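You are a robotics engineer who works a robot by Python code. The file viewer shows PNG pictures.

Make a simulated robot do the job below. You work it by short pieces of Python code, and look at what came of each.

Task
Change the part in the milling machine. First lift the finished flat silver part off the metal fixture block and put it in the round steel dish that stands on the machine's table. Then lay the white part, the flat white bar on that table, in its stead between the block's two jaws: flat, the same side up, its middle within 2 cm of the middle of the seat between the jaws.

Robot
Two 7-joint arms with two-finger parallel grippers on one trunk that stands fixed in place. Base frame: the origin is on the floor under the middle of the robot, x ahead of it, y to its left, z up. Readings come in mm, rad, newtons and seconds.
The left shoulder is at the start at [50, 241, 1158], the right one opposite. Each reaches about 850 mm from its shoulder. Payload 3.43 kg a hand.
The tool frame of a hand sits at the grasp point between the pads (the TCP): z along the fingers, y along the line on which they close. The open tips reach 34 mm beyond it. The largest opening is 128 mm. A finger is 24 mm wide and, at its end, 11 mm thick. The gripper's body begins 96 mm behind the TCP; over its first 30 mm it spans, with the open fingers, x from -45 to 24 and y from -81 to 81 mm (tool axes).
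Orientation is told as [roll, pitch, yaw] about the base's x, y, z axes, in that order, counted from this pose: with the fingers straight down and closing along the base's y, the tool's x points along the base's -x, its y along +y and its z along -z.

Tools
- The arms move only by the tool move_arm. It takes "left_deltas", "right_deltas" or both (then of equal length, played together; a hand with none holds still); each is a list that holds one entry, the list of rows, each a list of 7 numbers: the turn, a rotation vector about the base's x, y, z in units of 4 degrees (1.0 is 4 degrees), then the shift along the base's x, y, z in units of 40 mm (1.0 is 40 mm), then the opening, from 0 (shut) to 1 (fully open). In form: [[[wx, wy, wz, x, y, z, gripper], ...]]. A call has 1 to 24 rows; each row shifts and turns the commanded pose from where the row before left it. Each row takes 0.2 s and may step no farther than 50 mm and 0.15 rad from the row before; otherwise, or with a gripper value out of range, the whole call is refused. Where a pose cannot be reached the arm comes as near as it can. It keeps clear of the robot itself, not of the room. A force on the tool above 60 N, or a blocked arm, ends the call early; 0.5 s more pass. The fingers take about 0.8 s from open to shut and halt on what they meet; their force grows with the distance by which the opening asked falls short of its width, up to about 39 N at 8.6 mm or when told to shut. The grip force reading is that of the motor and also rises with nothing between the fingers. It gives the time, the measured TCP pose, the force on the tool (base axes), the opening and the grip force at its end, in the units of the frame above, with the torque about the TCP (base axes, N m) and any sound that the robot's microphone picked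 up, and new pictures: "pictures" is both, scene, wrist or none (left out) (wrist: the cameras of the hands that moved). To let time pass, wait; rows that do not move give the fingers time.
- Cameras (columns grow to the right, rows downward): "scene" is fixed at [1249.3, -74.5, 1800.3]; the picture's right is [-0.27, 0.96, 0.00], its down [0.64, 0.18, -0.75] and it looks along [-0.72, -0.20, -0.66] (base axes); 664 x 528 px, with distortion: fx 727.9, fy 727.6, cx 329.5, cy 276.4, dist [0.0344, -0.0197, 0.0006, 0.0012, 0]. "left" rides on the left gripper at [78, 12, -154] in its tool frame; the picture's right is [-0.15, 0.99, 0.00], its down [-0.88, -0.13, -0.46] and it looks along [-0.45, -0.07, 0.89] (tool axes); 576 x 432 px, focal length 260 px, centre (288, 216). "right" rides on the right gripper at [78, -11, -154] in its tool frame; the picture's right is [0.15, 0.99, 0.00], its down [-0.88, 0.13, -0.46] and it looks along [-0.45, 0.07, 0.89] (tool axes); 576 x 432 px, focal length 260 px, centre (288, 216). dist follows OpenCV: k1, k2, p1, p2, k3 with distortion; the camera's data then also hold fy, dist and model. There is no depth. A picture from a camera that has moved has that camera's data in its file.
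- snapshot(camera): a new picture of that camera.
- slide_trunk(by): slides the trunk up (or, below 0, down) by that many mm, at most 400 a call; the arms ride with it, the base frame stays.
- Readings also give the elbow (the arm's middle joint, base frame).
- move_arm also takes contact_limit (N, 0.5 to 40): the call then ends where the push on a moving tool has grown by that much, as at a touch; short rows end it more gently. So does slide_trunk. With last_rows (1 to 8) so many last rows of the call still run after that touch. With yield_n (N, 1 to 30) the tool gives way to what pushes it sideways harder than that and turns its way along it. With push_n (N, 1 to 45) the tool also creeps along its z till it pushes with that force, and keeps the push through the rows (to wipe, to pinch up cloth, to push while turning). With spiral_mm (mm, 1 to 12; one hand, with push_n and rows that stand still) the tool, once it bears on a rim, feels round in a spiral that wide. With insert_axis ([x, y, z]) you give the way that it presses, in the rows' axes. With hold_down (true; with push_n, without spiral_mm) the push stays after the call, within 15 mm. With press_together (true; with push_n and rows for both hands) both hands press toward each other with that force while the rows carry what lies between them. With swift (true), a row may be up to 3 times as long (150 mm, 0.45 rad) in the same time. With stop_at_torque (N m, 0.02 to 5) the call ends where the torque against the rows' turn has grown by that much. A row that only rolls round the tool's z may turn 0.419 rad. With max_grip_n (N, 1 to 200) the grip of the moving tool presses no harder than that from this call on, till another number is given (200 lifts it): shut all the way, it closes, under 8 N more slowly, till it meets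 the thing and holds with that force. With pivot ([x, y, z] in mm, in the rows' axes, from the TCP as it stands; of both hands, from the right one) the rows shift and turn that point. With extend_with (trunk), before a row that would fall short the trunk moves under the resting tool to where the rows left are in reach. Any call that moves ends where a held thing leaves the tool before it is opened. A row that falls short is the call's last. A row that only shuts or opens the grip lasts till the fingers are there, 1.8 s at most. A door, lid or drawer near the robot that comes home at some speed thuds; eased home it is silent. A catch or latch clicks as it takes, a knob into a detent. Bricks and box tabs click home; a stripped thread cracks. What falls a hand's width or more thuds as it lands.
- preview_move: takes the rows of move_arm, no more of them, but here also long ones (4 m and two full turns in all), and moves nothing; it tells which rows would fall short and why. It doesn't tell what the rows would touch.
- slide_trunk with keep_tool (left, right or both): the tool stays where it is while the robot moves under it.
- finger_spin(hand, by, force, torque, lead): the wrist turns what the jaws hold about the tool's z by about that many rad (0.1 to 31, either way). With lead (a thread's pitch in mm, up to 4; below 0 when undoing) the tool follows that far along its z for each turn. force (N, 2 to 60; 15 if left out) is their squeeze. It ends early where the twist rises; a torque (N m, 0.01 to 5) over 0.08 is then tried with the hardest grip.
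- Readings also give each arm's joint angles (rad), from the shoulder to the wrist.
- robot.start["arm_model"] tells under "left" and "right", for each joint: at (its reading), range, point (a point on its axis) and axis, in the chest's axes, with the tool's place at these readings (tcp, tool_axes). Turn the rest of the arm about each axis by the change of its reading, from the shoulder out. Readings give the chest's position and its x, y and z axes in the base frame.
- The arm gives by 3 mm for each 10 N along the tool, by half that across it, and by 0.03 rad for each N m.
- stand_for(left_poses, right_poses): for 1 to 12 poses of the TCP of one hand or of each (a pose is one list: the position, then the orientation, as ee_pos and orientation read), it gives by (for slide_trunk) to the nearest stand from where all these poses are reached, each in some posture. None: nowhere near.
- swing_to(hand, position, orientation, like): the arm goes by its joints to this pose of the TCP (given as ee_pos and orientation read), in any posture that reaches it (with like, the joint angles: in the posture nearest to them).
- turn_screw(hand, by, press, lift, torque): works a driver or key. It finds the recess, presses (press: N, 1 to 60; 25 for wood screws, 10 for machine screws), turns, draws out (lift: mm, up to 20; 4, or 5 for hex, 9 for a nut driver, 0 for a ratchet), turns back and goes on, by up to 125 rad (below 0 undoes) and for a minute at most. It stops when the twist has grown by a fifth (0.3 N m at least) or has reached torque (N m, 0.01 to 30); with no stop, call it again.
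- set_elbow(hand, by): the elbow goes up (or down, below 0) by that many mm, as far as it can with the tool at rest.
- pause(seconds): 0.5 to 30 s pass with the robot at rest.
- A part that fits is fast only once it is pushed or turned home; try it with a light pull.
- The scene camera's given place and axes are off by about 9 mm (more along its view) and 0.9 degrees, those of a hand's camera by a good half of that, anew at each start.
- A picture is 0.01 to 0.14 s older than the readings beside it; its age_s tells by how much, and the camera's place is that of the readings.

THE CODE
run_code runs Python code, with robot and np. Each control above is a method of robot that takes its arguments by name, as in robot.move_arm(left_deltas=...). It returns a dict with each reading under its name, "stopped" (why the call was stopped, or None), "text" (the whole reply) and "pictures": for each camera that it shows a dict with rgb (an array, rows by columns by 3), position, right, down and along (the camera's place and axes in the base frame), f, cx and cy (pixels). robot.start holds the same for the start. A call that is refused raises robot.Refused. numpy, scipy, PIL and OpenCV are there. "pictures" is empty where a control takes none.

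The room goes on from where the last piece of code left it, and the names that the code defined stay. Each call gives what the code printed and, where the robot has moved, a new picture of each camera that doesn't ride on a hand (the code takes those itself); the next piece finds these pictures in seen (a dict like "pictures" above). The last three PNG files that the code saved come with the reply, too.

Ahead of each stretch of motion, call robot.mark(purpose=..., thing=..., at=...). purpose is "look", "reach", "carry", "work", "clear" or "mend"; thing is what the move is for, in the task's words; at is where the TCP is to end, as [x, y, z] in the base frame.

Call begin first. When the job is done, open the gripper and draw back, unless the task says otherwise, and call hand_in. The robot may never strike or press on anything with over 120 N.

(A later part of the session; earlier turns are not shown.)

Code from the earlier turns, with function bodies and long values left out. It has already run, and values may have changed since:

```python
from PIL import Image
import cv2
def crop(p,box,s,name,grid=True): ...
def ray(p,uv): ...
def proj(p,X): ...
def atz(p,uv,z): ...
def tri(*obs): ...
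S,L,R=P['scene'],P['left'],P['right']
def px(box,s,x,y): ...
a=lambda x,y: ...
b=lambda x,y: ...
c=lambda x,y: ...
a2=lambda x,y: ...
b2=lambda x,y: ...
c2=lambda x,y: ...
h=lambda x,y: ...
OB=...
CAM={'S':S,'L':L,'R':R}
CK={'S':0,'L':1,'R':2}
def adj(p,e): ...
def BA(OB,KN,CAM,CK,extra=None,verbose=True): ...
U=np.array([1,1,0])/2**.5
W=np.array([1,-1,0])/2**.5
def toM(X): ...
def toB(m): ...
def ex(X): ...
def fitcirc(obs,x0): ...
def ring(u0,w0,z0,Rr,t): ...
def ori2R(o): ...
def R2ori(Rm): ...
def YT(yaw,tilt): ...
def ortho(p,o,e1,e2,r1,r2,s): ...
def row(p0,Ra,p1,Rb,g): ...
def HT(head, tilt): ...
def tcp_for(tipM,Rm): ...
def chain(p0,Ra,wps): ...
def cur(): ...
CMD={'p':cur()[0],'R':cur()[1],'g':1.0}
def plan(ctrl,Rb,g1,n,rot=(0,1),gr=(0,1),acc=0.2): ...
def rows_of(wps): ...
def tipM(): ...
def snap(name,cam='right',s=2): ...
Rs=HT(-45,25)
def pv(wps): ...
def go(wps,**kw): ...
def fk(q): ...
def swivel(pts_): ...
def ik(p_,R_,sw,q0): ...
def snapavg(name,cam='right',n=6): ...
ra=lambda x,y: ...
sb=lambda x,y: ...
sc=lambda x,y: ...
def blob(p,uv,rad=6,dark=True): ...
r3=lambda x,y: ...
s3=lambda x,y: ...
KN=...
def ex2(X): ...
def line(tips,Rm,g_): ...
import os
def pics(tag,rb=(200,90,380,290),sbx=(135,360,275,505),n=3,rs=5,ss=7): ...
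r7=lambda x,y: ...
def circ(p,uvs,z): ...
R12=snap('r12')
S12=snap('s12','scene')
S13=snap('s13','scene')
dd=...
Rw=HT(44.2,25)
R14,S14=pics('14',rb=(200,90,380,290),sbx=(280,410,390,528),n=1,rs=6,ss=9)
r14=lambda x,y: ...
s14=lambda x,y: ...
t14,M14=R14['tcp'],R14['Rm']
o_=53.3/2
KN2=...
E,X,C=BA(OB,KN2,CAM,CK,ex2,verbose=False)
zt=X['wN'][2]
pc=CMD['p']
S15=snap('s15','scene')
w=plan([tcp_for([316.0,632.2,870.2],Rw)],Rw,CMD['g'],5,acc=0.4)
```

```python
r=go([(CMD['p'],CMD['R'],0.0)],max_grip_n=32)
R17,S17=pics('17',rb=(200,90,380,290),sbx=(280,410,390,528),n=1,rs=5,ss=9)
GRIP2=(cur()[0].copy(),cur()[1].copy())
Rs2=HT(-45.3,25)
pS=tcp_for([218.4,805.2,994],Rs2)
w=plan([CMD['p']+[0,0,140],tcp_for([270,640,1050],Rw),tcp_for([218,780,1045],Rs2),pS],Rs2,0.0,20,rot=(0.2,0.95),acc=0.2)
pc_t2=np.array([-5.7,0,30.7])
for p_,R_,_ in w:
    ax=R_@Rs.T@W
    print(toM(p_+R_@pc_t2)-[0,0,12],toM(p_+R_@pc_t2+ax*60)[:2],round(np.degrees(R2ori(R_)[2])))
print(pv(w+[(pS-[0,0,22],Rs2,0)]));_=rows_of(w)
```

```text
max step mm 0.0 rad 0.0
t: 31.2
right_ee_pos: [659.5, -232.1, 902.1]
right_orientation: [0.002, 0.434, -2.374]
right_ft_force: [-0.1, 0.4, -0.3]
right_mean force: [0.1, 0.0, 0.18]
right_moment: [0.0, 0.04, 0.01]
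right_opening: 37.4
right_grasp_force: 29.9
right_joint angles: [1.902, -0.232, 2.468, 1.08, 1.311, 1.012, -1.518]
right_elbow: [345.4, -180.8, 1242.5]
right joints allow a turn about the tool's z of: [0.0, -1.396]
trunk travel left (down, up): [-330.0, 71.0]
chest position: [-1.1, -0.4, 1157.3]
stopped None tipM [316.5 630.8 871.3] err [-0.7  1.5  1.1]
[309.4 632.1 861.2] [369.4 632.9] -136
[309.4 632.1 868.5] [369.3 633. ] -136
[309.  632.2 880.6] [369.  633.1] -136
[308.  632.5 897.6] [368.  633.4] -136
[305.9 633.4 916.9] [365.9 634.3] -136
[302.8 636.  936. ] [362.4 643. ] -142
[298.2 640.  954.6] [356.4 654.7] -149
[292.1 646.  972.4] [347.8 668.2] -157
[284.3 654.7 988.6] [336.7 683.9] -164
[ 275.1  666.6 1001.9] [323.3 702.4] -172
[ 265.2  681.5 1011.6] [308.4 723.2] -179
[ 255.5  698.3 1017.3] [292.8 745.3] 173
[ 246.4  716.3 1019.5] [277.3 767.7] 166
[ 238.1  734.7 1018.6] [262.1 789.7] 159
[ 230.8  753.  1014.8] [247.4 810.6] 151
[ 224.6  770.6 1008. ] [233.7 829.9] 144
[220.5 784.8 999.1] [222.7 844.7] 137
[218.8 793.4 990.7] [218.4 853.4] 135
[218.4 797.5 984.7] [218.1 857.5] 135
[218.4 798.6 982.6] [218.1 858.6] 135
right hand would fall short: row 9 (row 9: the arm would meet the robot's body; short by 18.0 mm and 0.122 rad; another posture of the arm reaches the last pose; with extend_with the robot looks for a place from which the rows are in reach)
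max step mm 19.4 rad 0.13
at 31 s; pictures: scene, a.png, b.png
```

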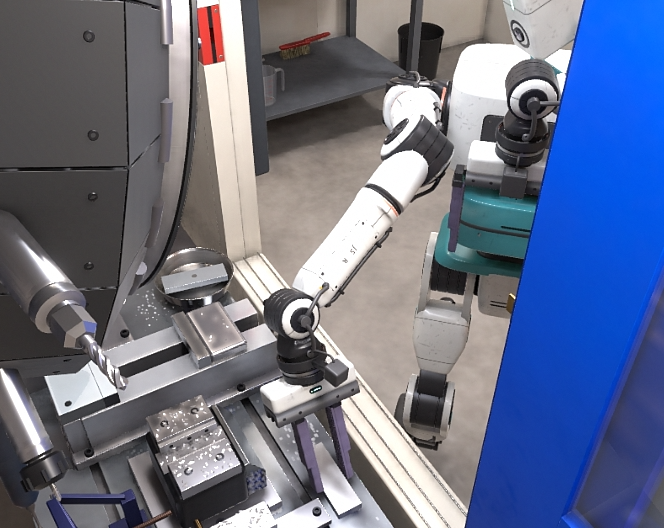

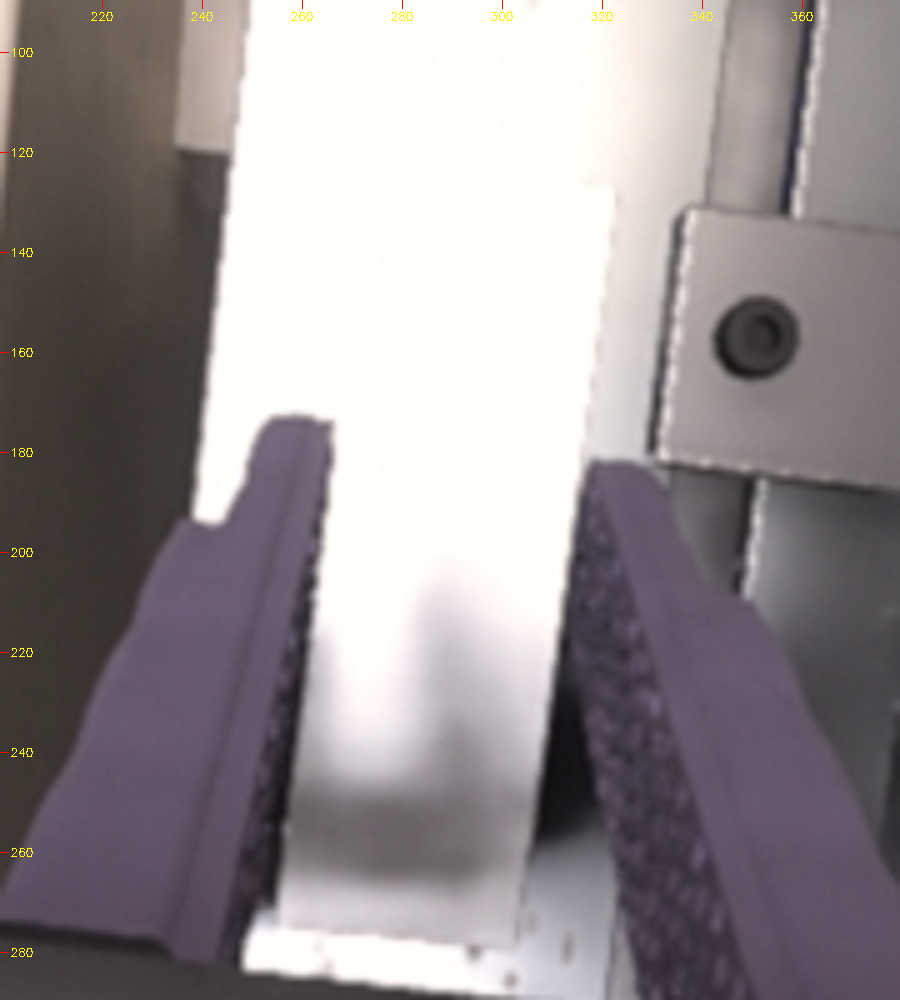

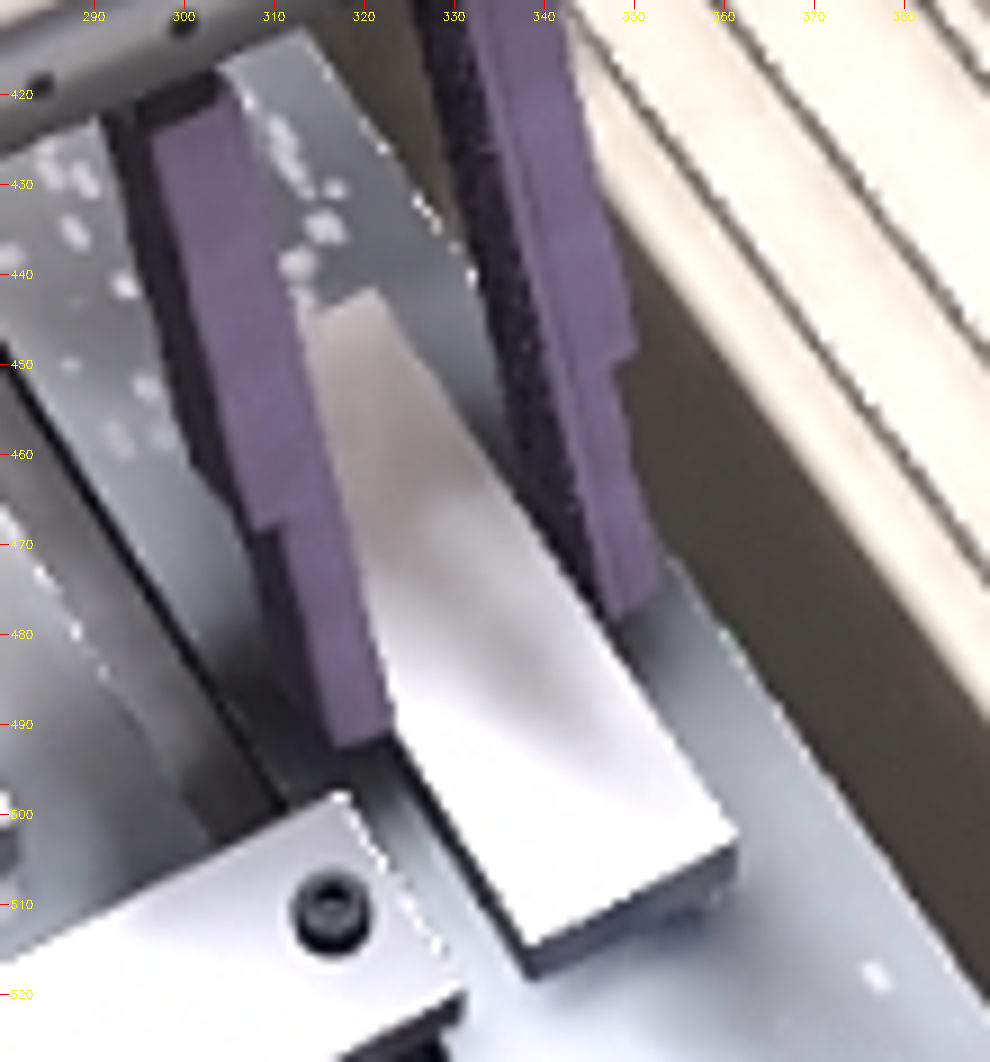

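```python
cands={}
for u1,u2,w2 in ((316,240,650),(300,230,650),(290,210,650),(280,200,660)):
  for rot in ((0.15,0.9),(0.25,0.95),(0.35,0.97)):
    w=plan([tcp_for([u1,632,1010],Rw),tcp_for([u2,w2,1050],Rw),tcp_for([218,785,1045],Rs2),pS],Rs2,0.0,21,rot=rot,acc=0.2)
    cands[(u1,rot)]=w;print(u1,u2,rot,pv(w+[(pS-[0,0,22],Rs2,0)])[:110]);_=rows_of(w)
```

```text
316 240 (0.15, 0.9) right hand would fall short: row 8, 10 (row 8: the arm would meet the robot's body; short by 8.0 mm and 0.052 
max step mm 18.4 rad 0.124
316 240 (0.25, 0.95) every row is in reach
max step mm 18.4 rad 0.133
316 240 (0.35, 0.97) every row is in reach
max step mm 18.4 rad 0.15
300 230 (0.15, 0.9) right hand would fall short: row 8 (row 8: the arm would meet the robot's body; short by 18.0 mm and 0.122 rad
max step mm 18.4 rad 0.124
300 230 (0.25, 0.95) every row is in reach
max step mm 18.4 rad 0.133
300 230 (0.35, 0.97) every row is in reach
max step mm 18.4 rad 0.15
290 210 (0.15, 0.9) right hand would fall short: row 8 (row 8: the arm would meet the robot's body; short by 19.0 mm and 0.122 rad
max step mm 18.5 rad 0.124
290 210 (0.25, 0.95) every row is in reach
max step mm 18.5 rad 0.133
290 210 (0.35, 0.97) every row is in reach
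max step mm 18.5 rad 0.15
280 200 (0.15, 0.9) right hand would fall short: row 9, 10 (row 9: the arm would meet the robot's body; short by 9.0 mm and 0.07 r
max step mm 18.4 rad 0.124
280 200 (0.25, 0.95) right hand would fall short: row 10 (row 10: the arm would meet the robot's body; short by 8.0 mm and 0.052 ra
max step mm 18.4 rad 0.133
280 200 (0.35, 0.97) every row is in reach
max step mm 18.4 rad 0.15
at 31 s; pictures: scene
```

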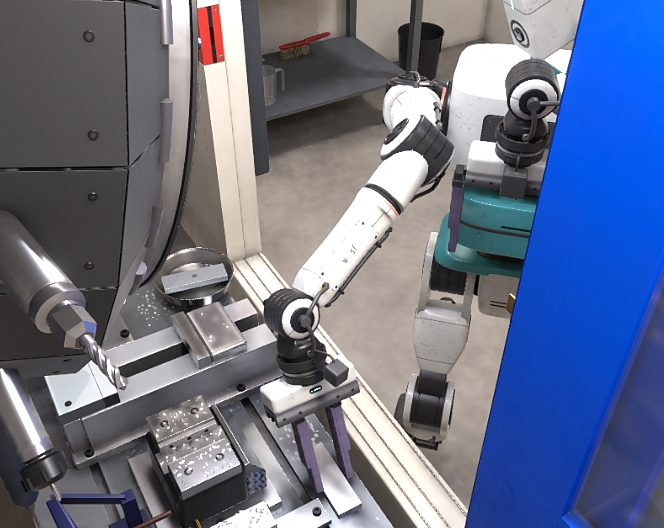

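```python
w=plan([tcp_for([305,632,1010],Rw),tcp_for([232,650,1050],Rw),tcp_for([218,785,1045],Rs2),pS],Rs2,0.0,22,rot=(0.33,0.96),acc=0.2)
print([toM(p_+R_@pc_t2+R_@Rs.T@W*60).round().tolist() for p_,R_,_ in w[6:16]])
robot.mark(purpose='carry',thing='white part',at=[float(x) for x in pS-[0,0,19]])
r=go(w)
R18,S18=pics('18',rb=(200,90,380,290),sbx=(135,380,275,505),n=3,rs=6,ss=8)
R18c=adj(R18,E[2]);zc=toM(cur()[0]+cur()[1]@pc_t2);print(zc)
Image.fromarray(np.hstack([ortho(R18c,np.array([0,0,z]),U,W,(140,300),(725,875),4) for z in (969,zc[2])])).save('c.png')
```

```text
[[353.0, 638.0, 953.0], [346.0, 641.0, 969.0], [338.0, 656.0, 984.0], [328.0, 672.0, 998.0], [316.0, 691.0, 1010.0], [303.0, 711.0, 1020.0], [290.0, 733.0, 1027.0], [277.0, 755.0, 1030.0], [264.0, 777.0, 1031.0], [252.0, 799.0, 1030.0]]
max step mm 17.5 rad 0.141
t: 36.1
right_ee_pos: [713.7, -404.8, 1025.0]
right_orientation: [-0.002, 0.435, 2.352]
right_ft_force: [0.1, 0.8, -1.6]
right_moment: [0.01, 0.04, 0.0]
right_opening: 37.4
right_grasp_force: 29.0
right_joint angles: [1.778, -0.033, 1.943, 0.408, 0.965, 1.229, 0.471]
right_elbow: [354.5, -249.9, 1214.6]
right joints allow a turn about the tool's z of: [2.443, -3.491]
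trunk travel left (down, up): [-330.0, 71.0]
chest position: [-0.9, -0.5, 1157.5]
stopped None tipM [218.4 805.2 994.2] err [ 0.  -0.1  0.2]
[218.5 798.7 994.8]
at 36 s; pictures: scene, a.png, b.png, c.png
```

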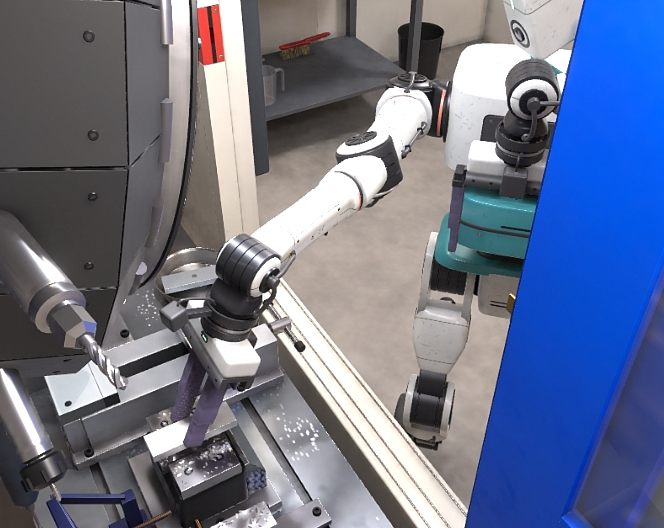

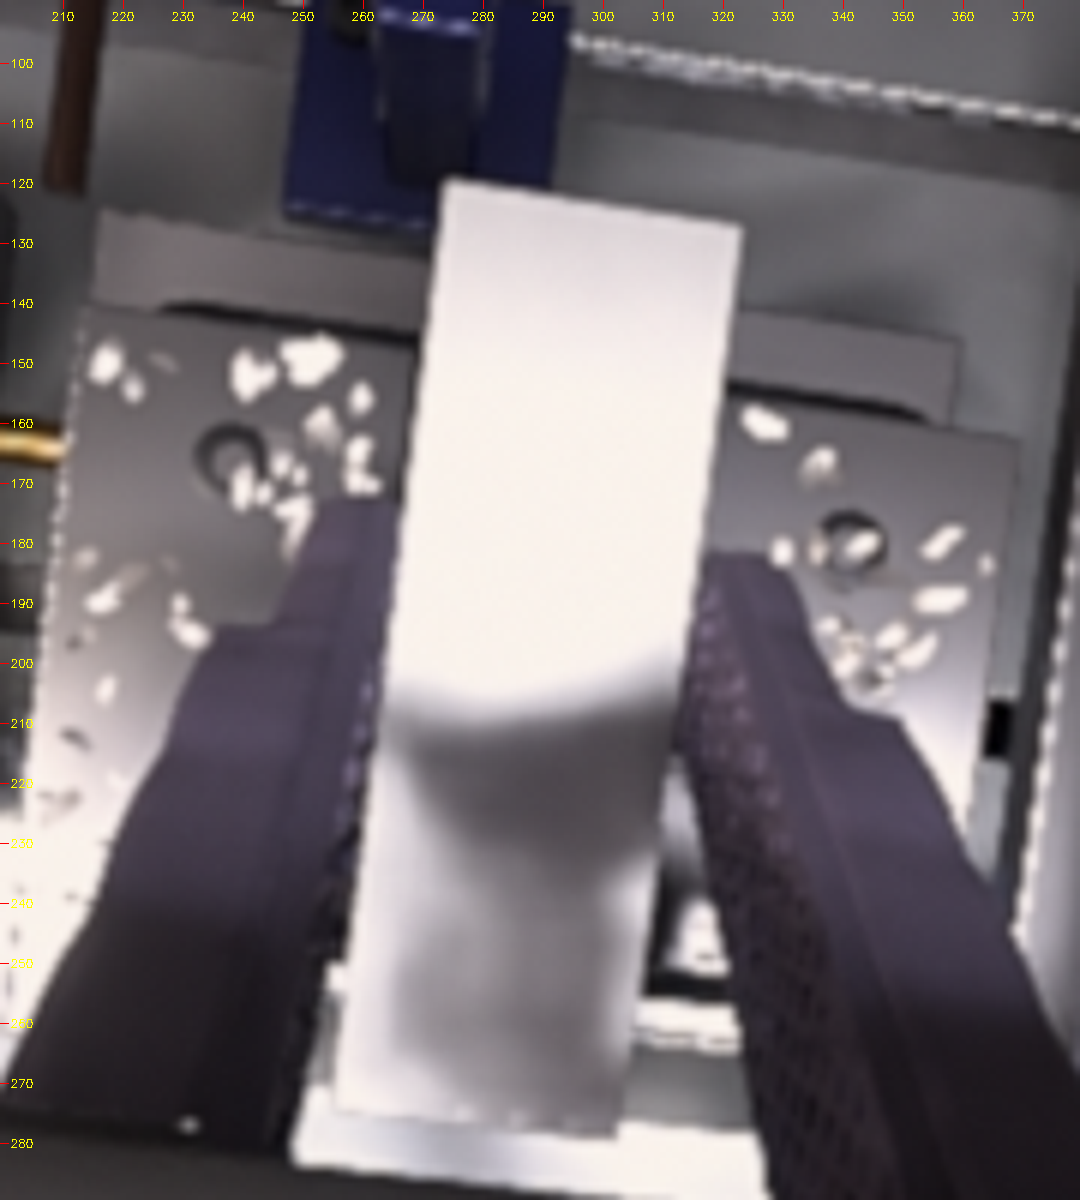

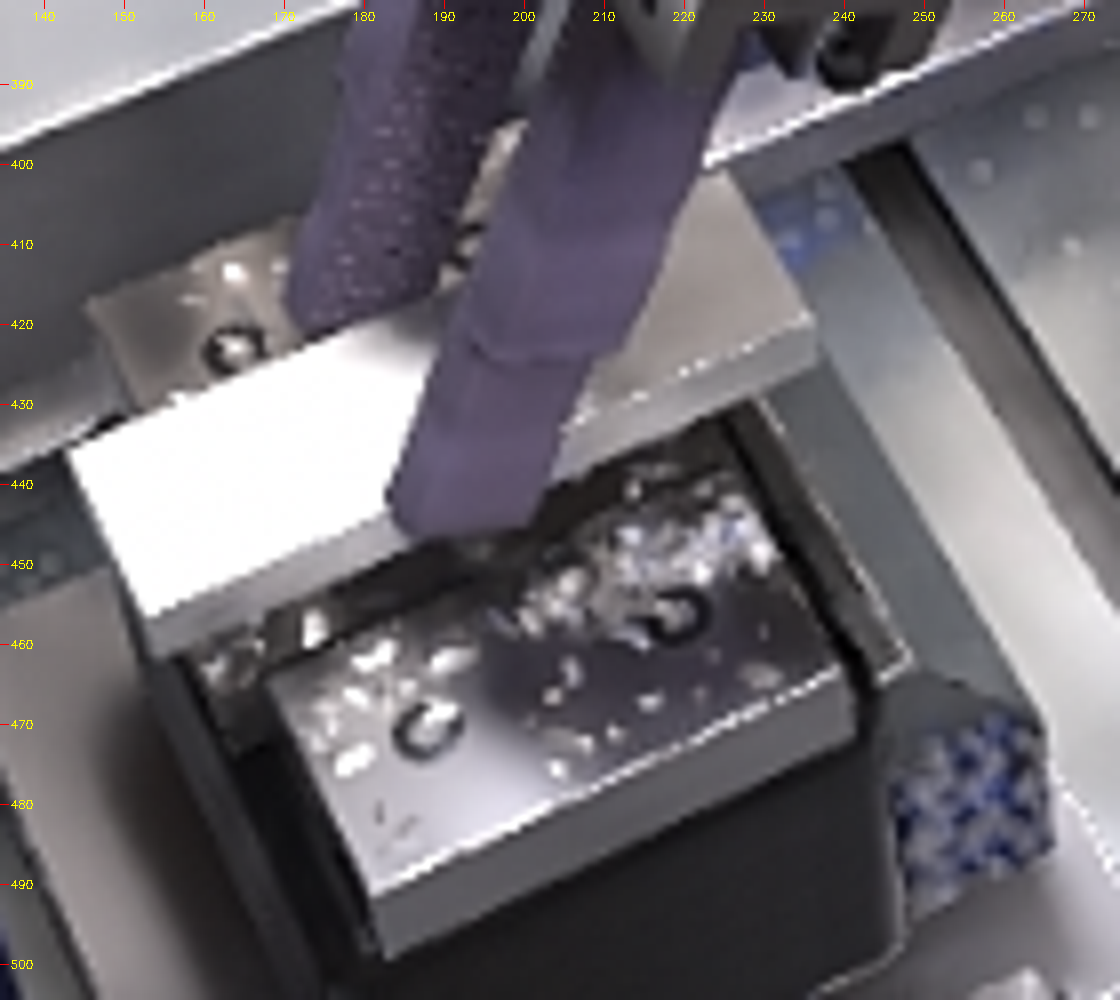

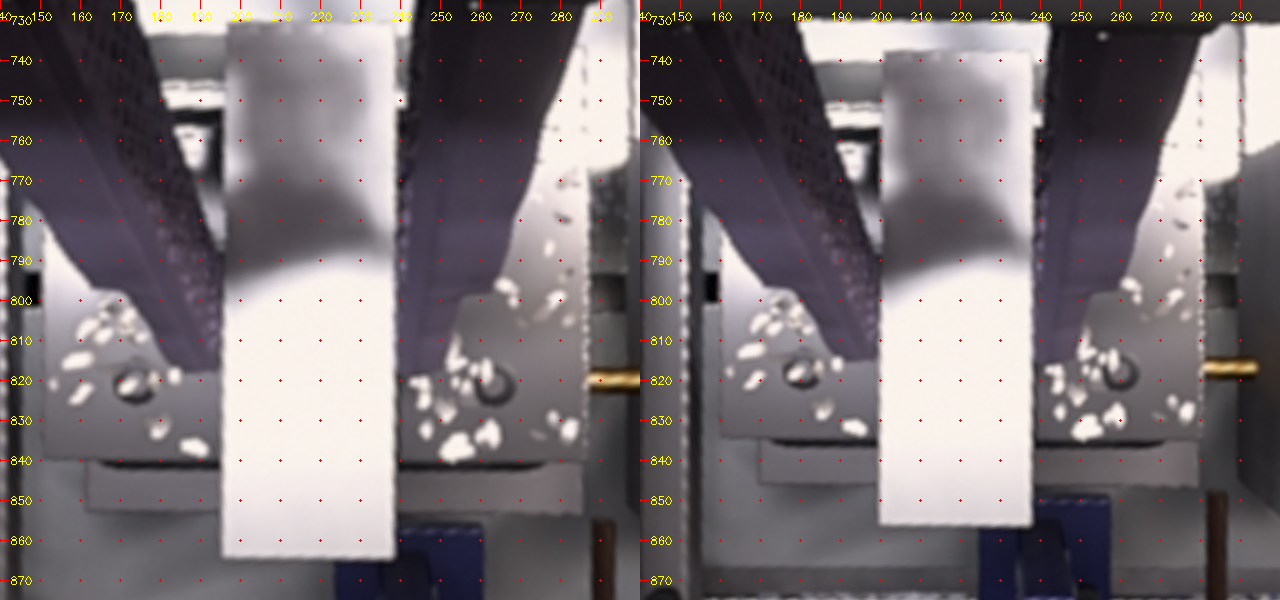

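```python
r=go(line([[218.4,805.5,z] for z in (991,986.5,982.5,979.5,977.5,976.4,975.7,975.1,974.6,974.1,973.6,973.1,972.6)],Rs2,0.0),contact_limit=3)
R19,S19=pics('19',rb=(200,90,380,290),sbx=(135,380,275,505),n=2,rs=5,ss=8)
```

```text
max step mm 4.5 rad 0.0
t: 39.3
right_ee_pos: [713.7, -403.9, 1005.9]
right_orientation: [-0.002, 0.435, 2.352]
right_ft_force: [-0.7, -0.4, -2.1]
right_moment: [-0.02, 0.02, 0.01]
right_opening: 37.4
right_grasp_force: 29.8
right_joint angles: [1.758, -0.054, 1.948, 0.454, 0.976, 1.185, 0.456]
right_elbow: [354.7, -243.0, 1209.1]
right joints allow a turn about the tool's z of: [2.443, -3.491]
trunk travel left (down, up): [-330.0, 71.0]
chest position: [-1.0, -0.5, 1157.4]
stopped in row 13 (right hand): the force on the tool changed by as much as was asked; the commanded pose now lies on the row's line, as far along as the tool got
stopped stopped in row 13 (right hand): the force on the tool changed by as much as was asked; the commanded pose now lies on the row's line, as far along as the tool got tipM [219.1 804.6 975.1] err [-0.2  1.   2.5]
at 39 s; pictures: scene, a.png, b.png
```

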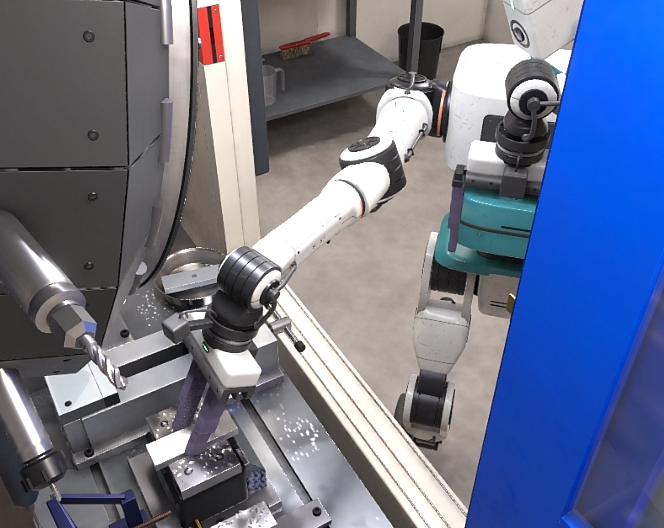

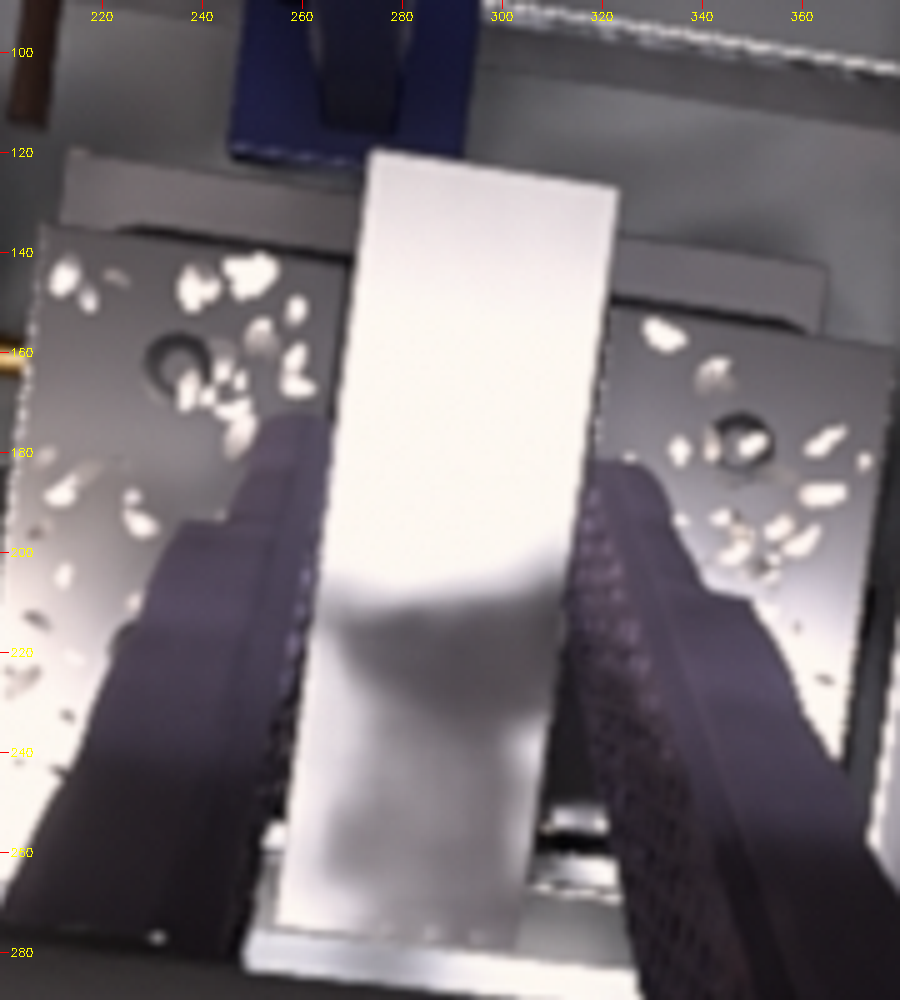

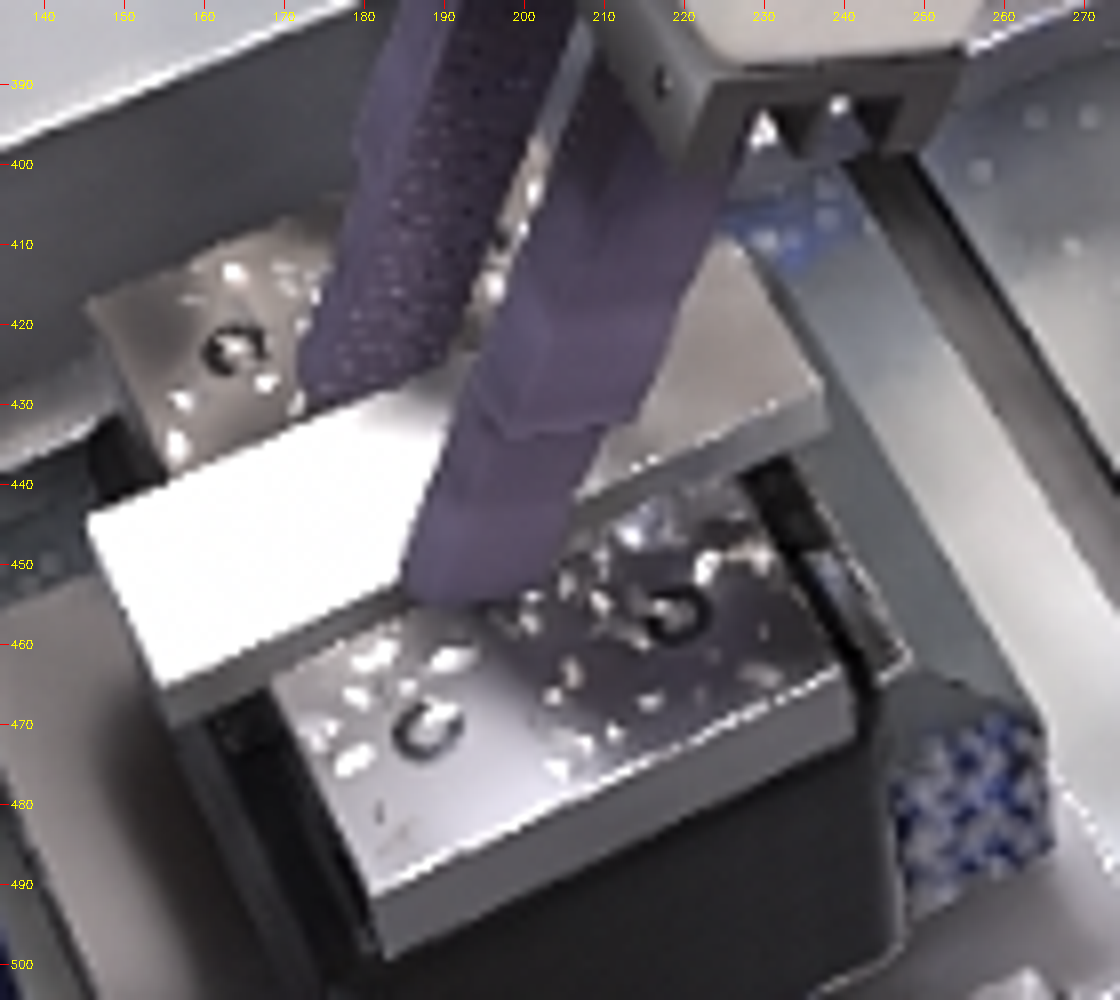

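```python
pE=tcp_for([90,700,1110],Rs2)
robot.mark(purpose='clear',thing='white part',at=[float(x) for x in pE])
r=go([(CMD['p'],CMD['R'],54/128)])
w=plan([tcp_for([215,795,1060],Rs2),pE],Rs2,1.0,10,gr=(0.2,0.9),acc=0.35)
r=go(w)
R20,S20=pics('20',rb=(100,20,330,200),sbx=(120,230,340,520),n=3,rs=5,ss=4)
Image.fromarray(np.hstack([ortho(adj(p_,E[k]),np.array([0,0,975.6]),U,W,(140,300),(725,875),3) for p_,k in ((S,0),(S20,0),(R20,2))])).save('c.png')
```

```text
max step mm 0.0 rad 0.0
t: 40.0
right_ee_pos: [713.7, -404.1, 1005.9]
right_orientation: [-0.002, 0.435, 2.352]
right_ft_force: [0.1, 0.0, -0.2]
right_mean force: [0.01, 0.06, -0.61]
right_moment: [-0.02, 0.0, -0.02]
right_opening: 54.5
right_grasp_force: 0.1
right_joint angles: [1.756, -0.051, 1.946, 0.45, 0.976, 1.187, 0.457]
right_elbow: [356.0, -246.0, 1209.2]
right joints allow a turn about the tool's z of: [2.443, -3.491]
trunk travel left (down, up): [-330.0, 71.0]
chest position: [-1.1, -0.4, 1157.5]
stopped None tipM [218.9 804.7 975.1] err [ 0.  -0.2  0. ]
max step mm 34.4 rad 0.0
t: 43.2
right_ee_pos: [548.8, -420.8, 1140.6]
right_orientation: [0.001, 0.437, 2.348]
right_ft_force: [-0.1, 0.1, 0.3]
right_moment: [0.02, 0.03, 0.01]
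right_opening: 127.7
right_grasp_force: 0.0
right_joint angles: [2.492, -0.29, 2.358, 1.449, 0.592, 0.963, 0.112]
right_elbow: [242.0, -166.4, 1391.3]
right joints allow a turn about the tool's z of: [0.0, -3.316]
trunk travel left (down, up): [-330.0, 71.0]
chest position: [-1.0, -0.3, 1157.9]
stopped None tipM [  90.4  700.  1109.8] err [ 0.3  0.3 -0.2]
at 43 s; pictures: scene, a.png, b.png, c.png
```

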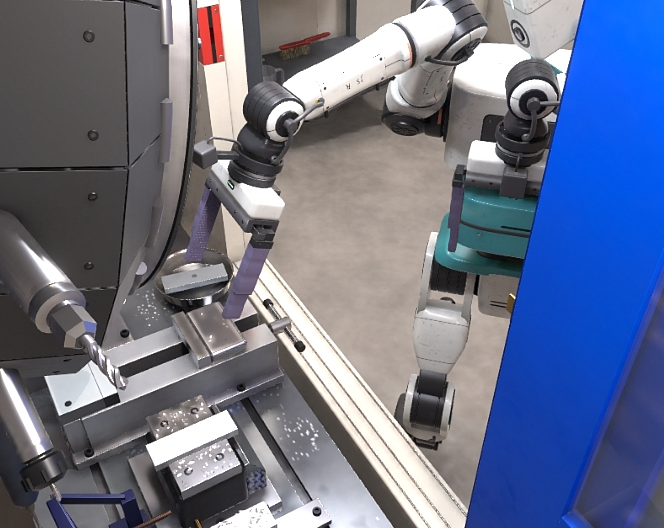

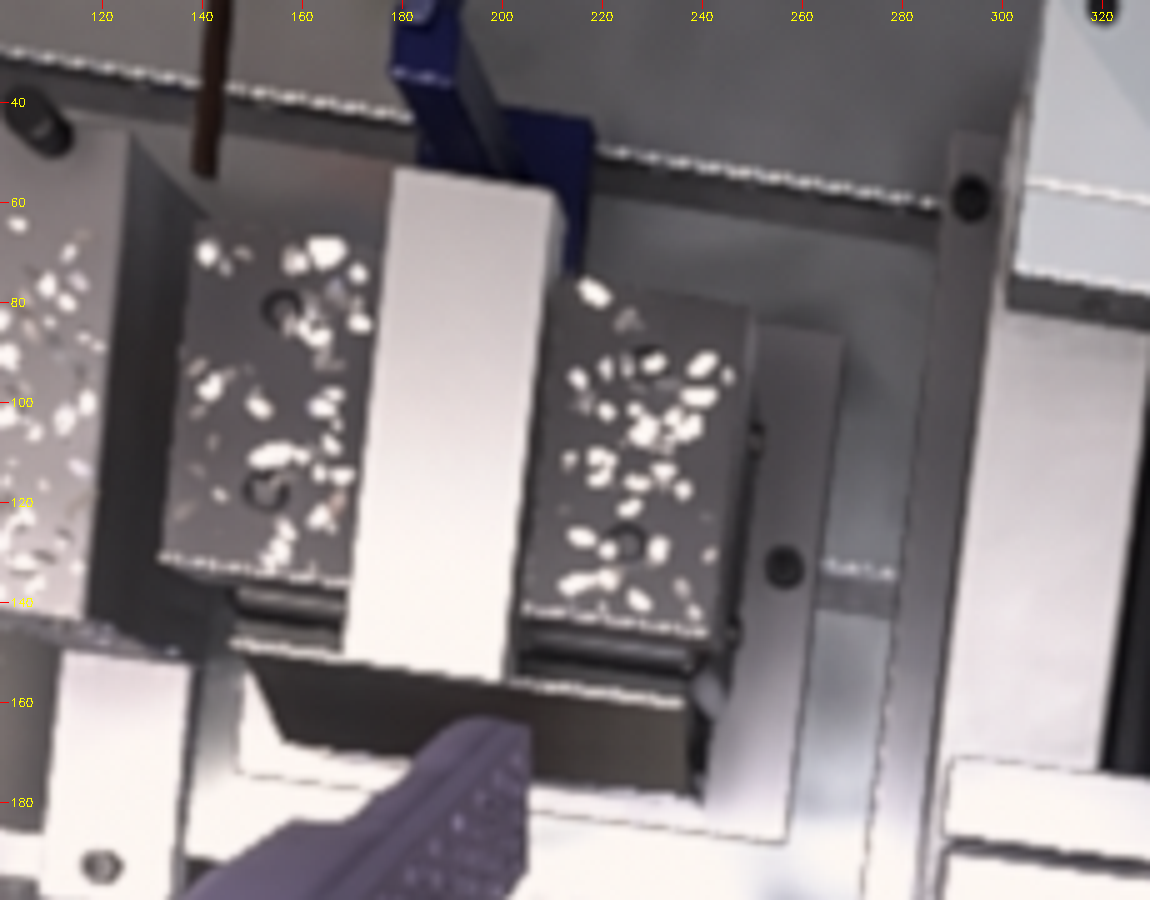

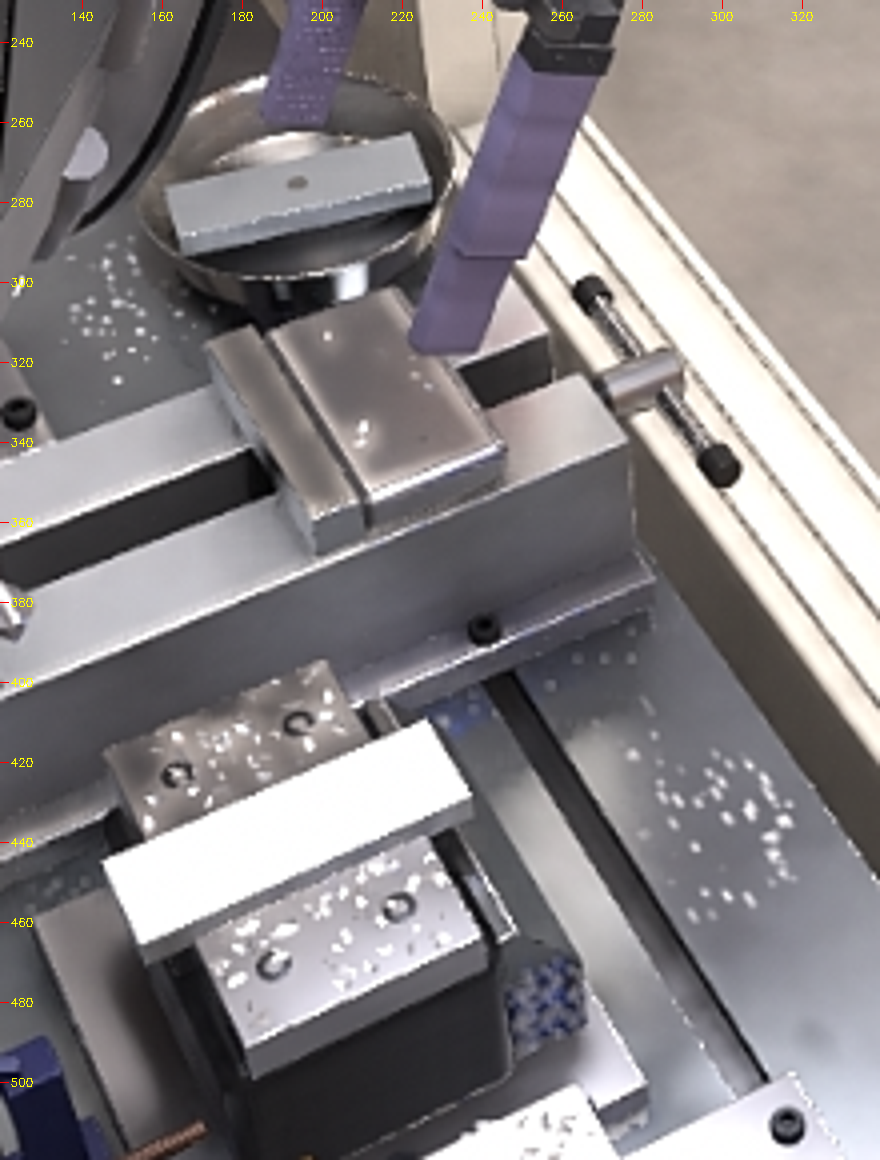

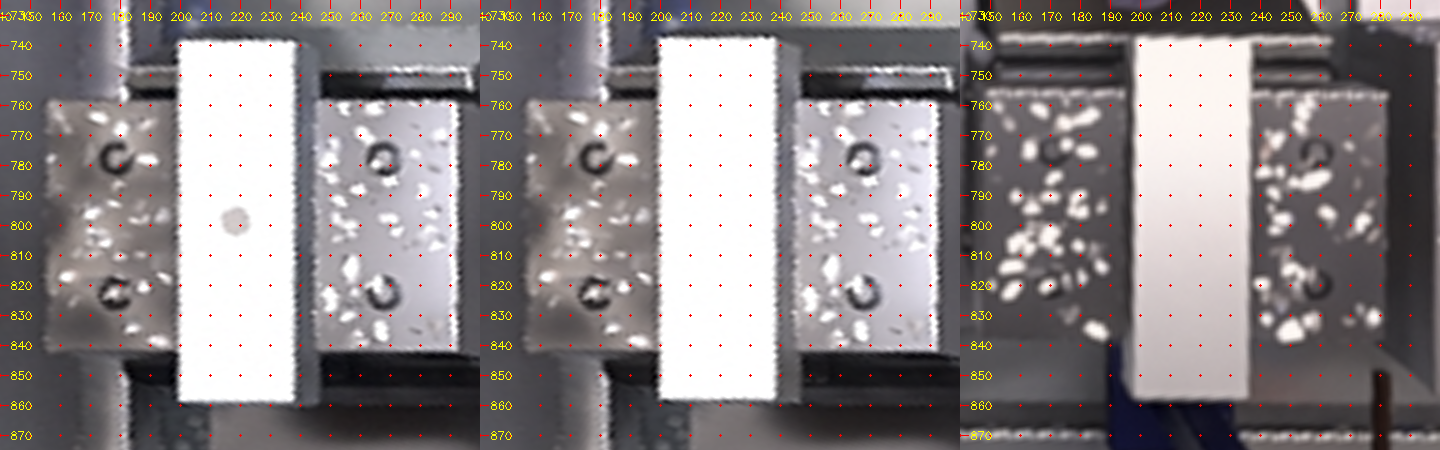

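Request:
hand_in()

```text
Handed in.
```

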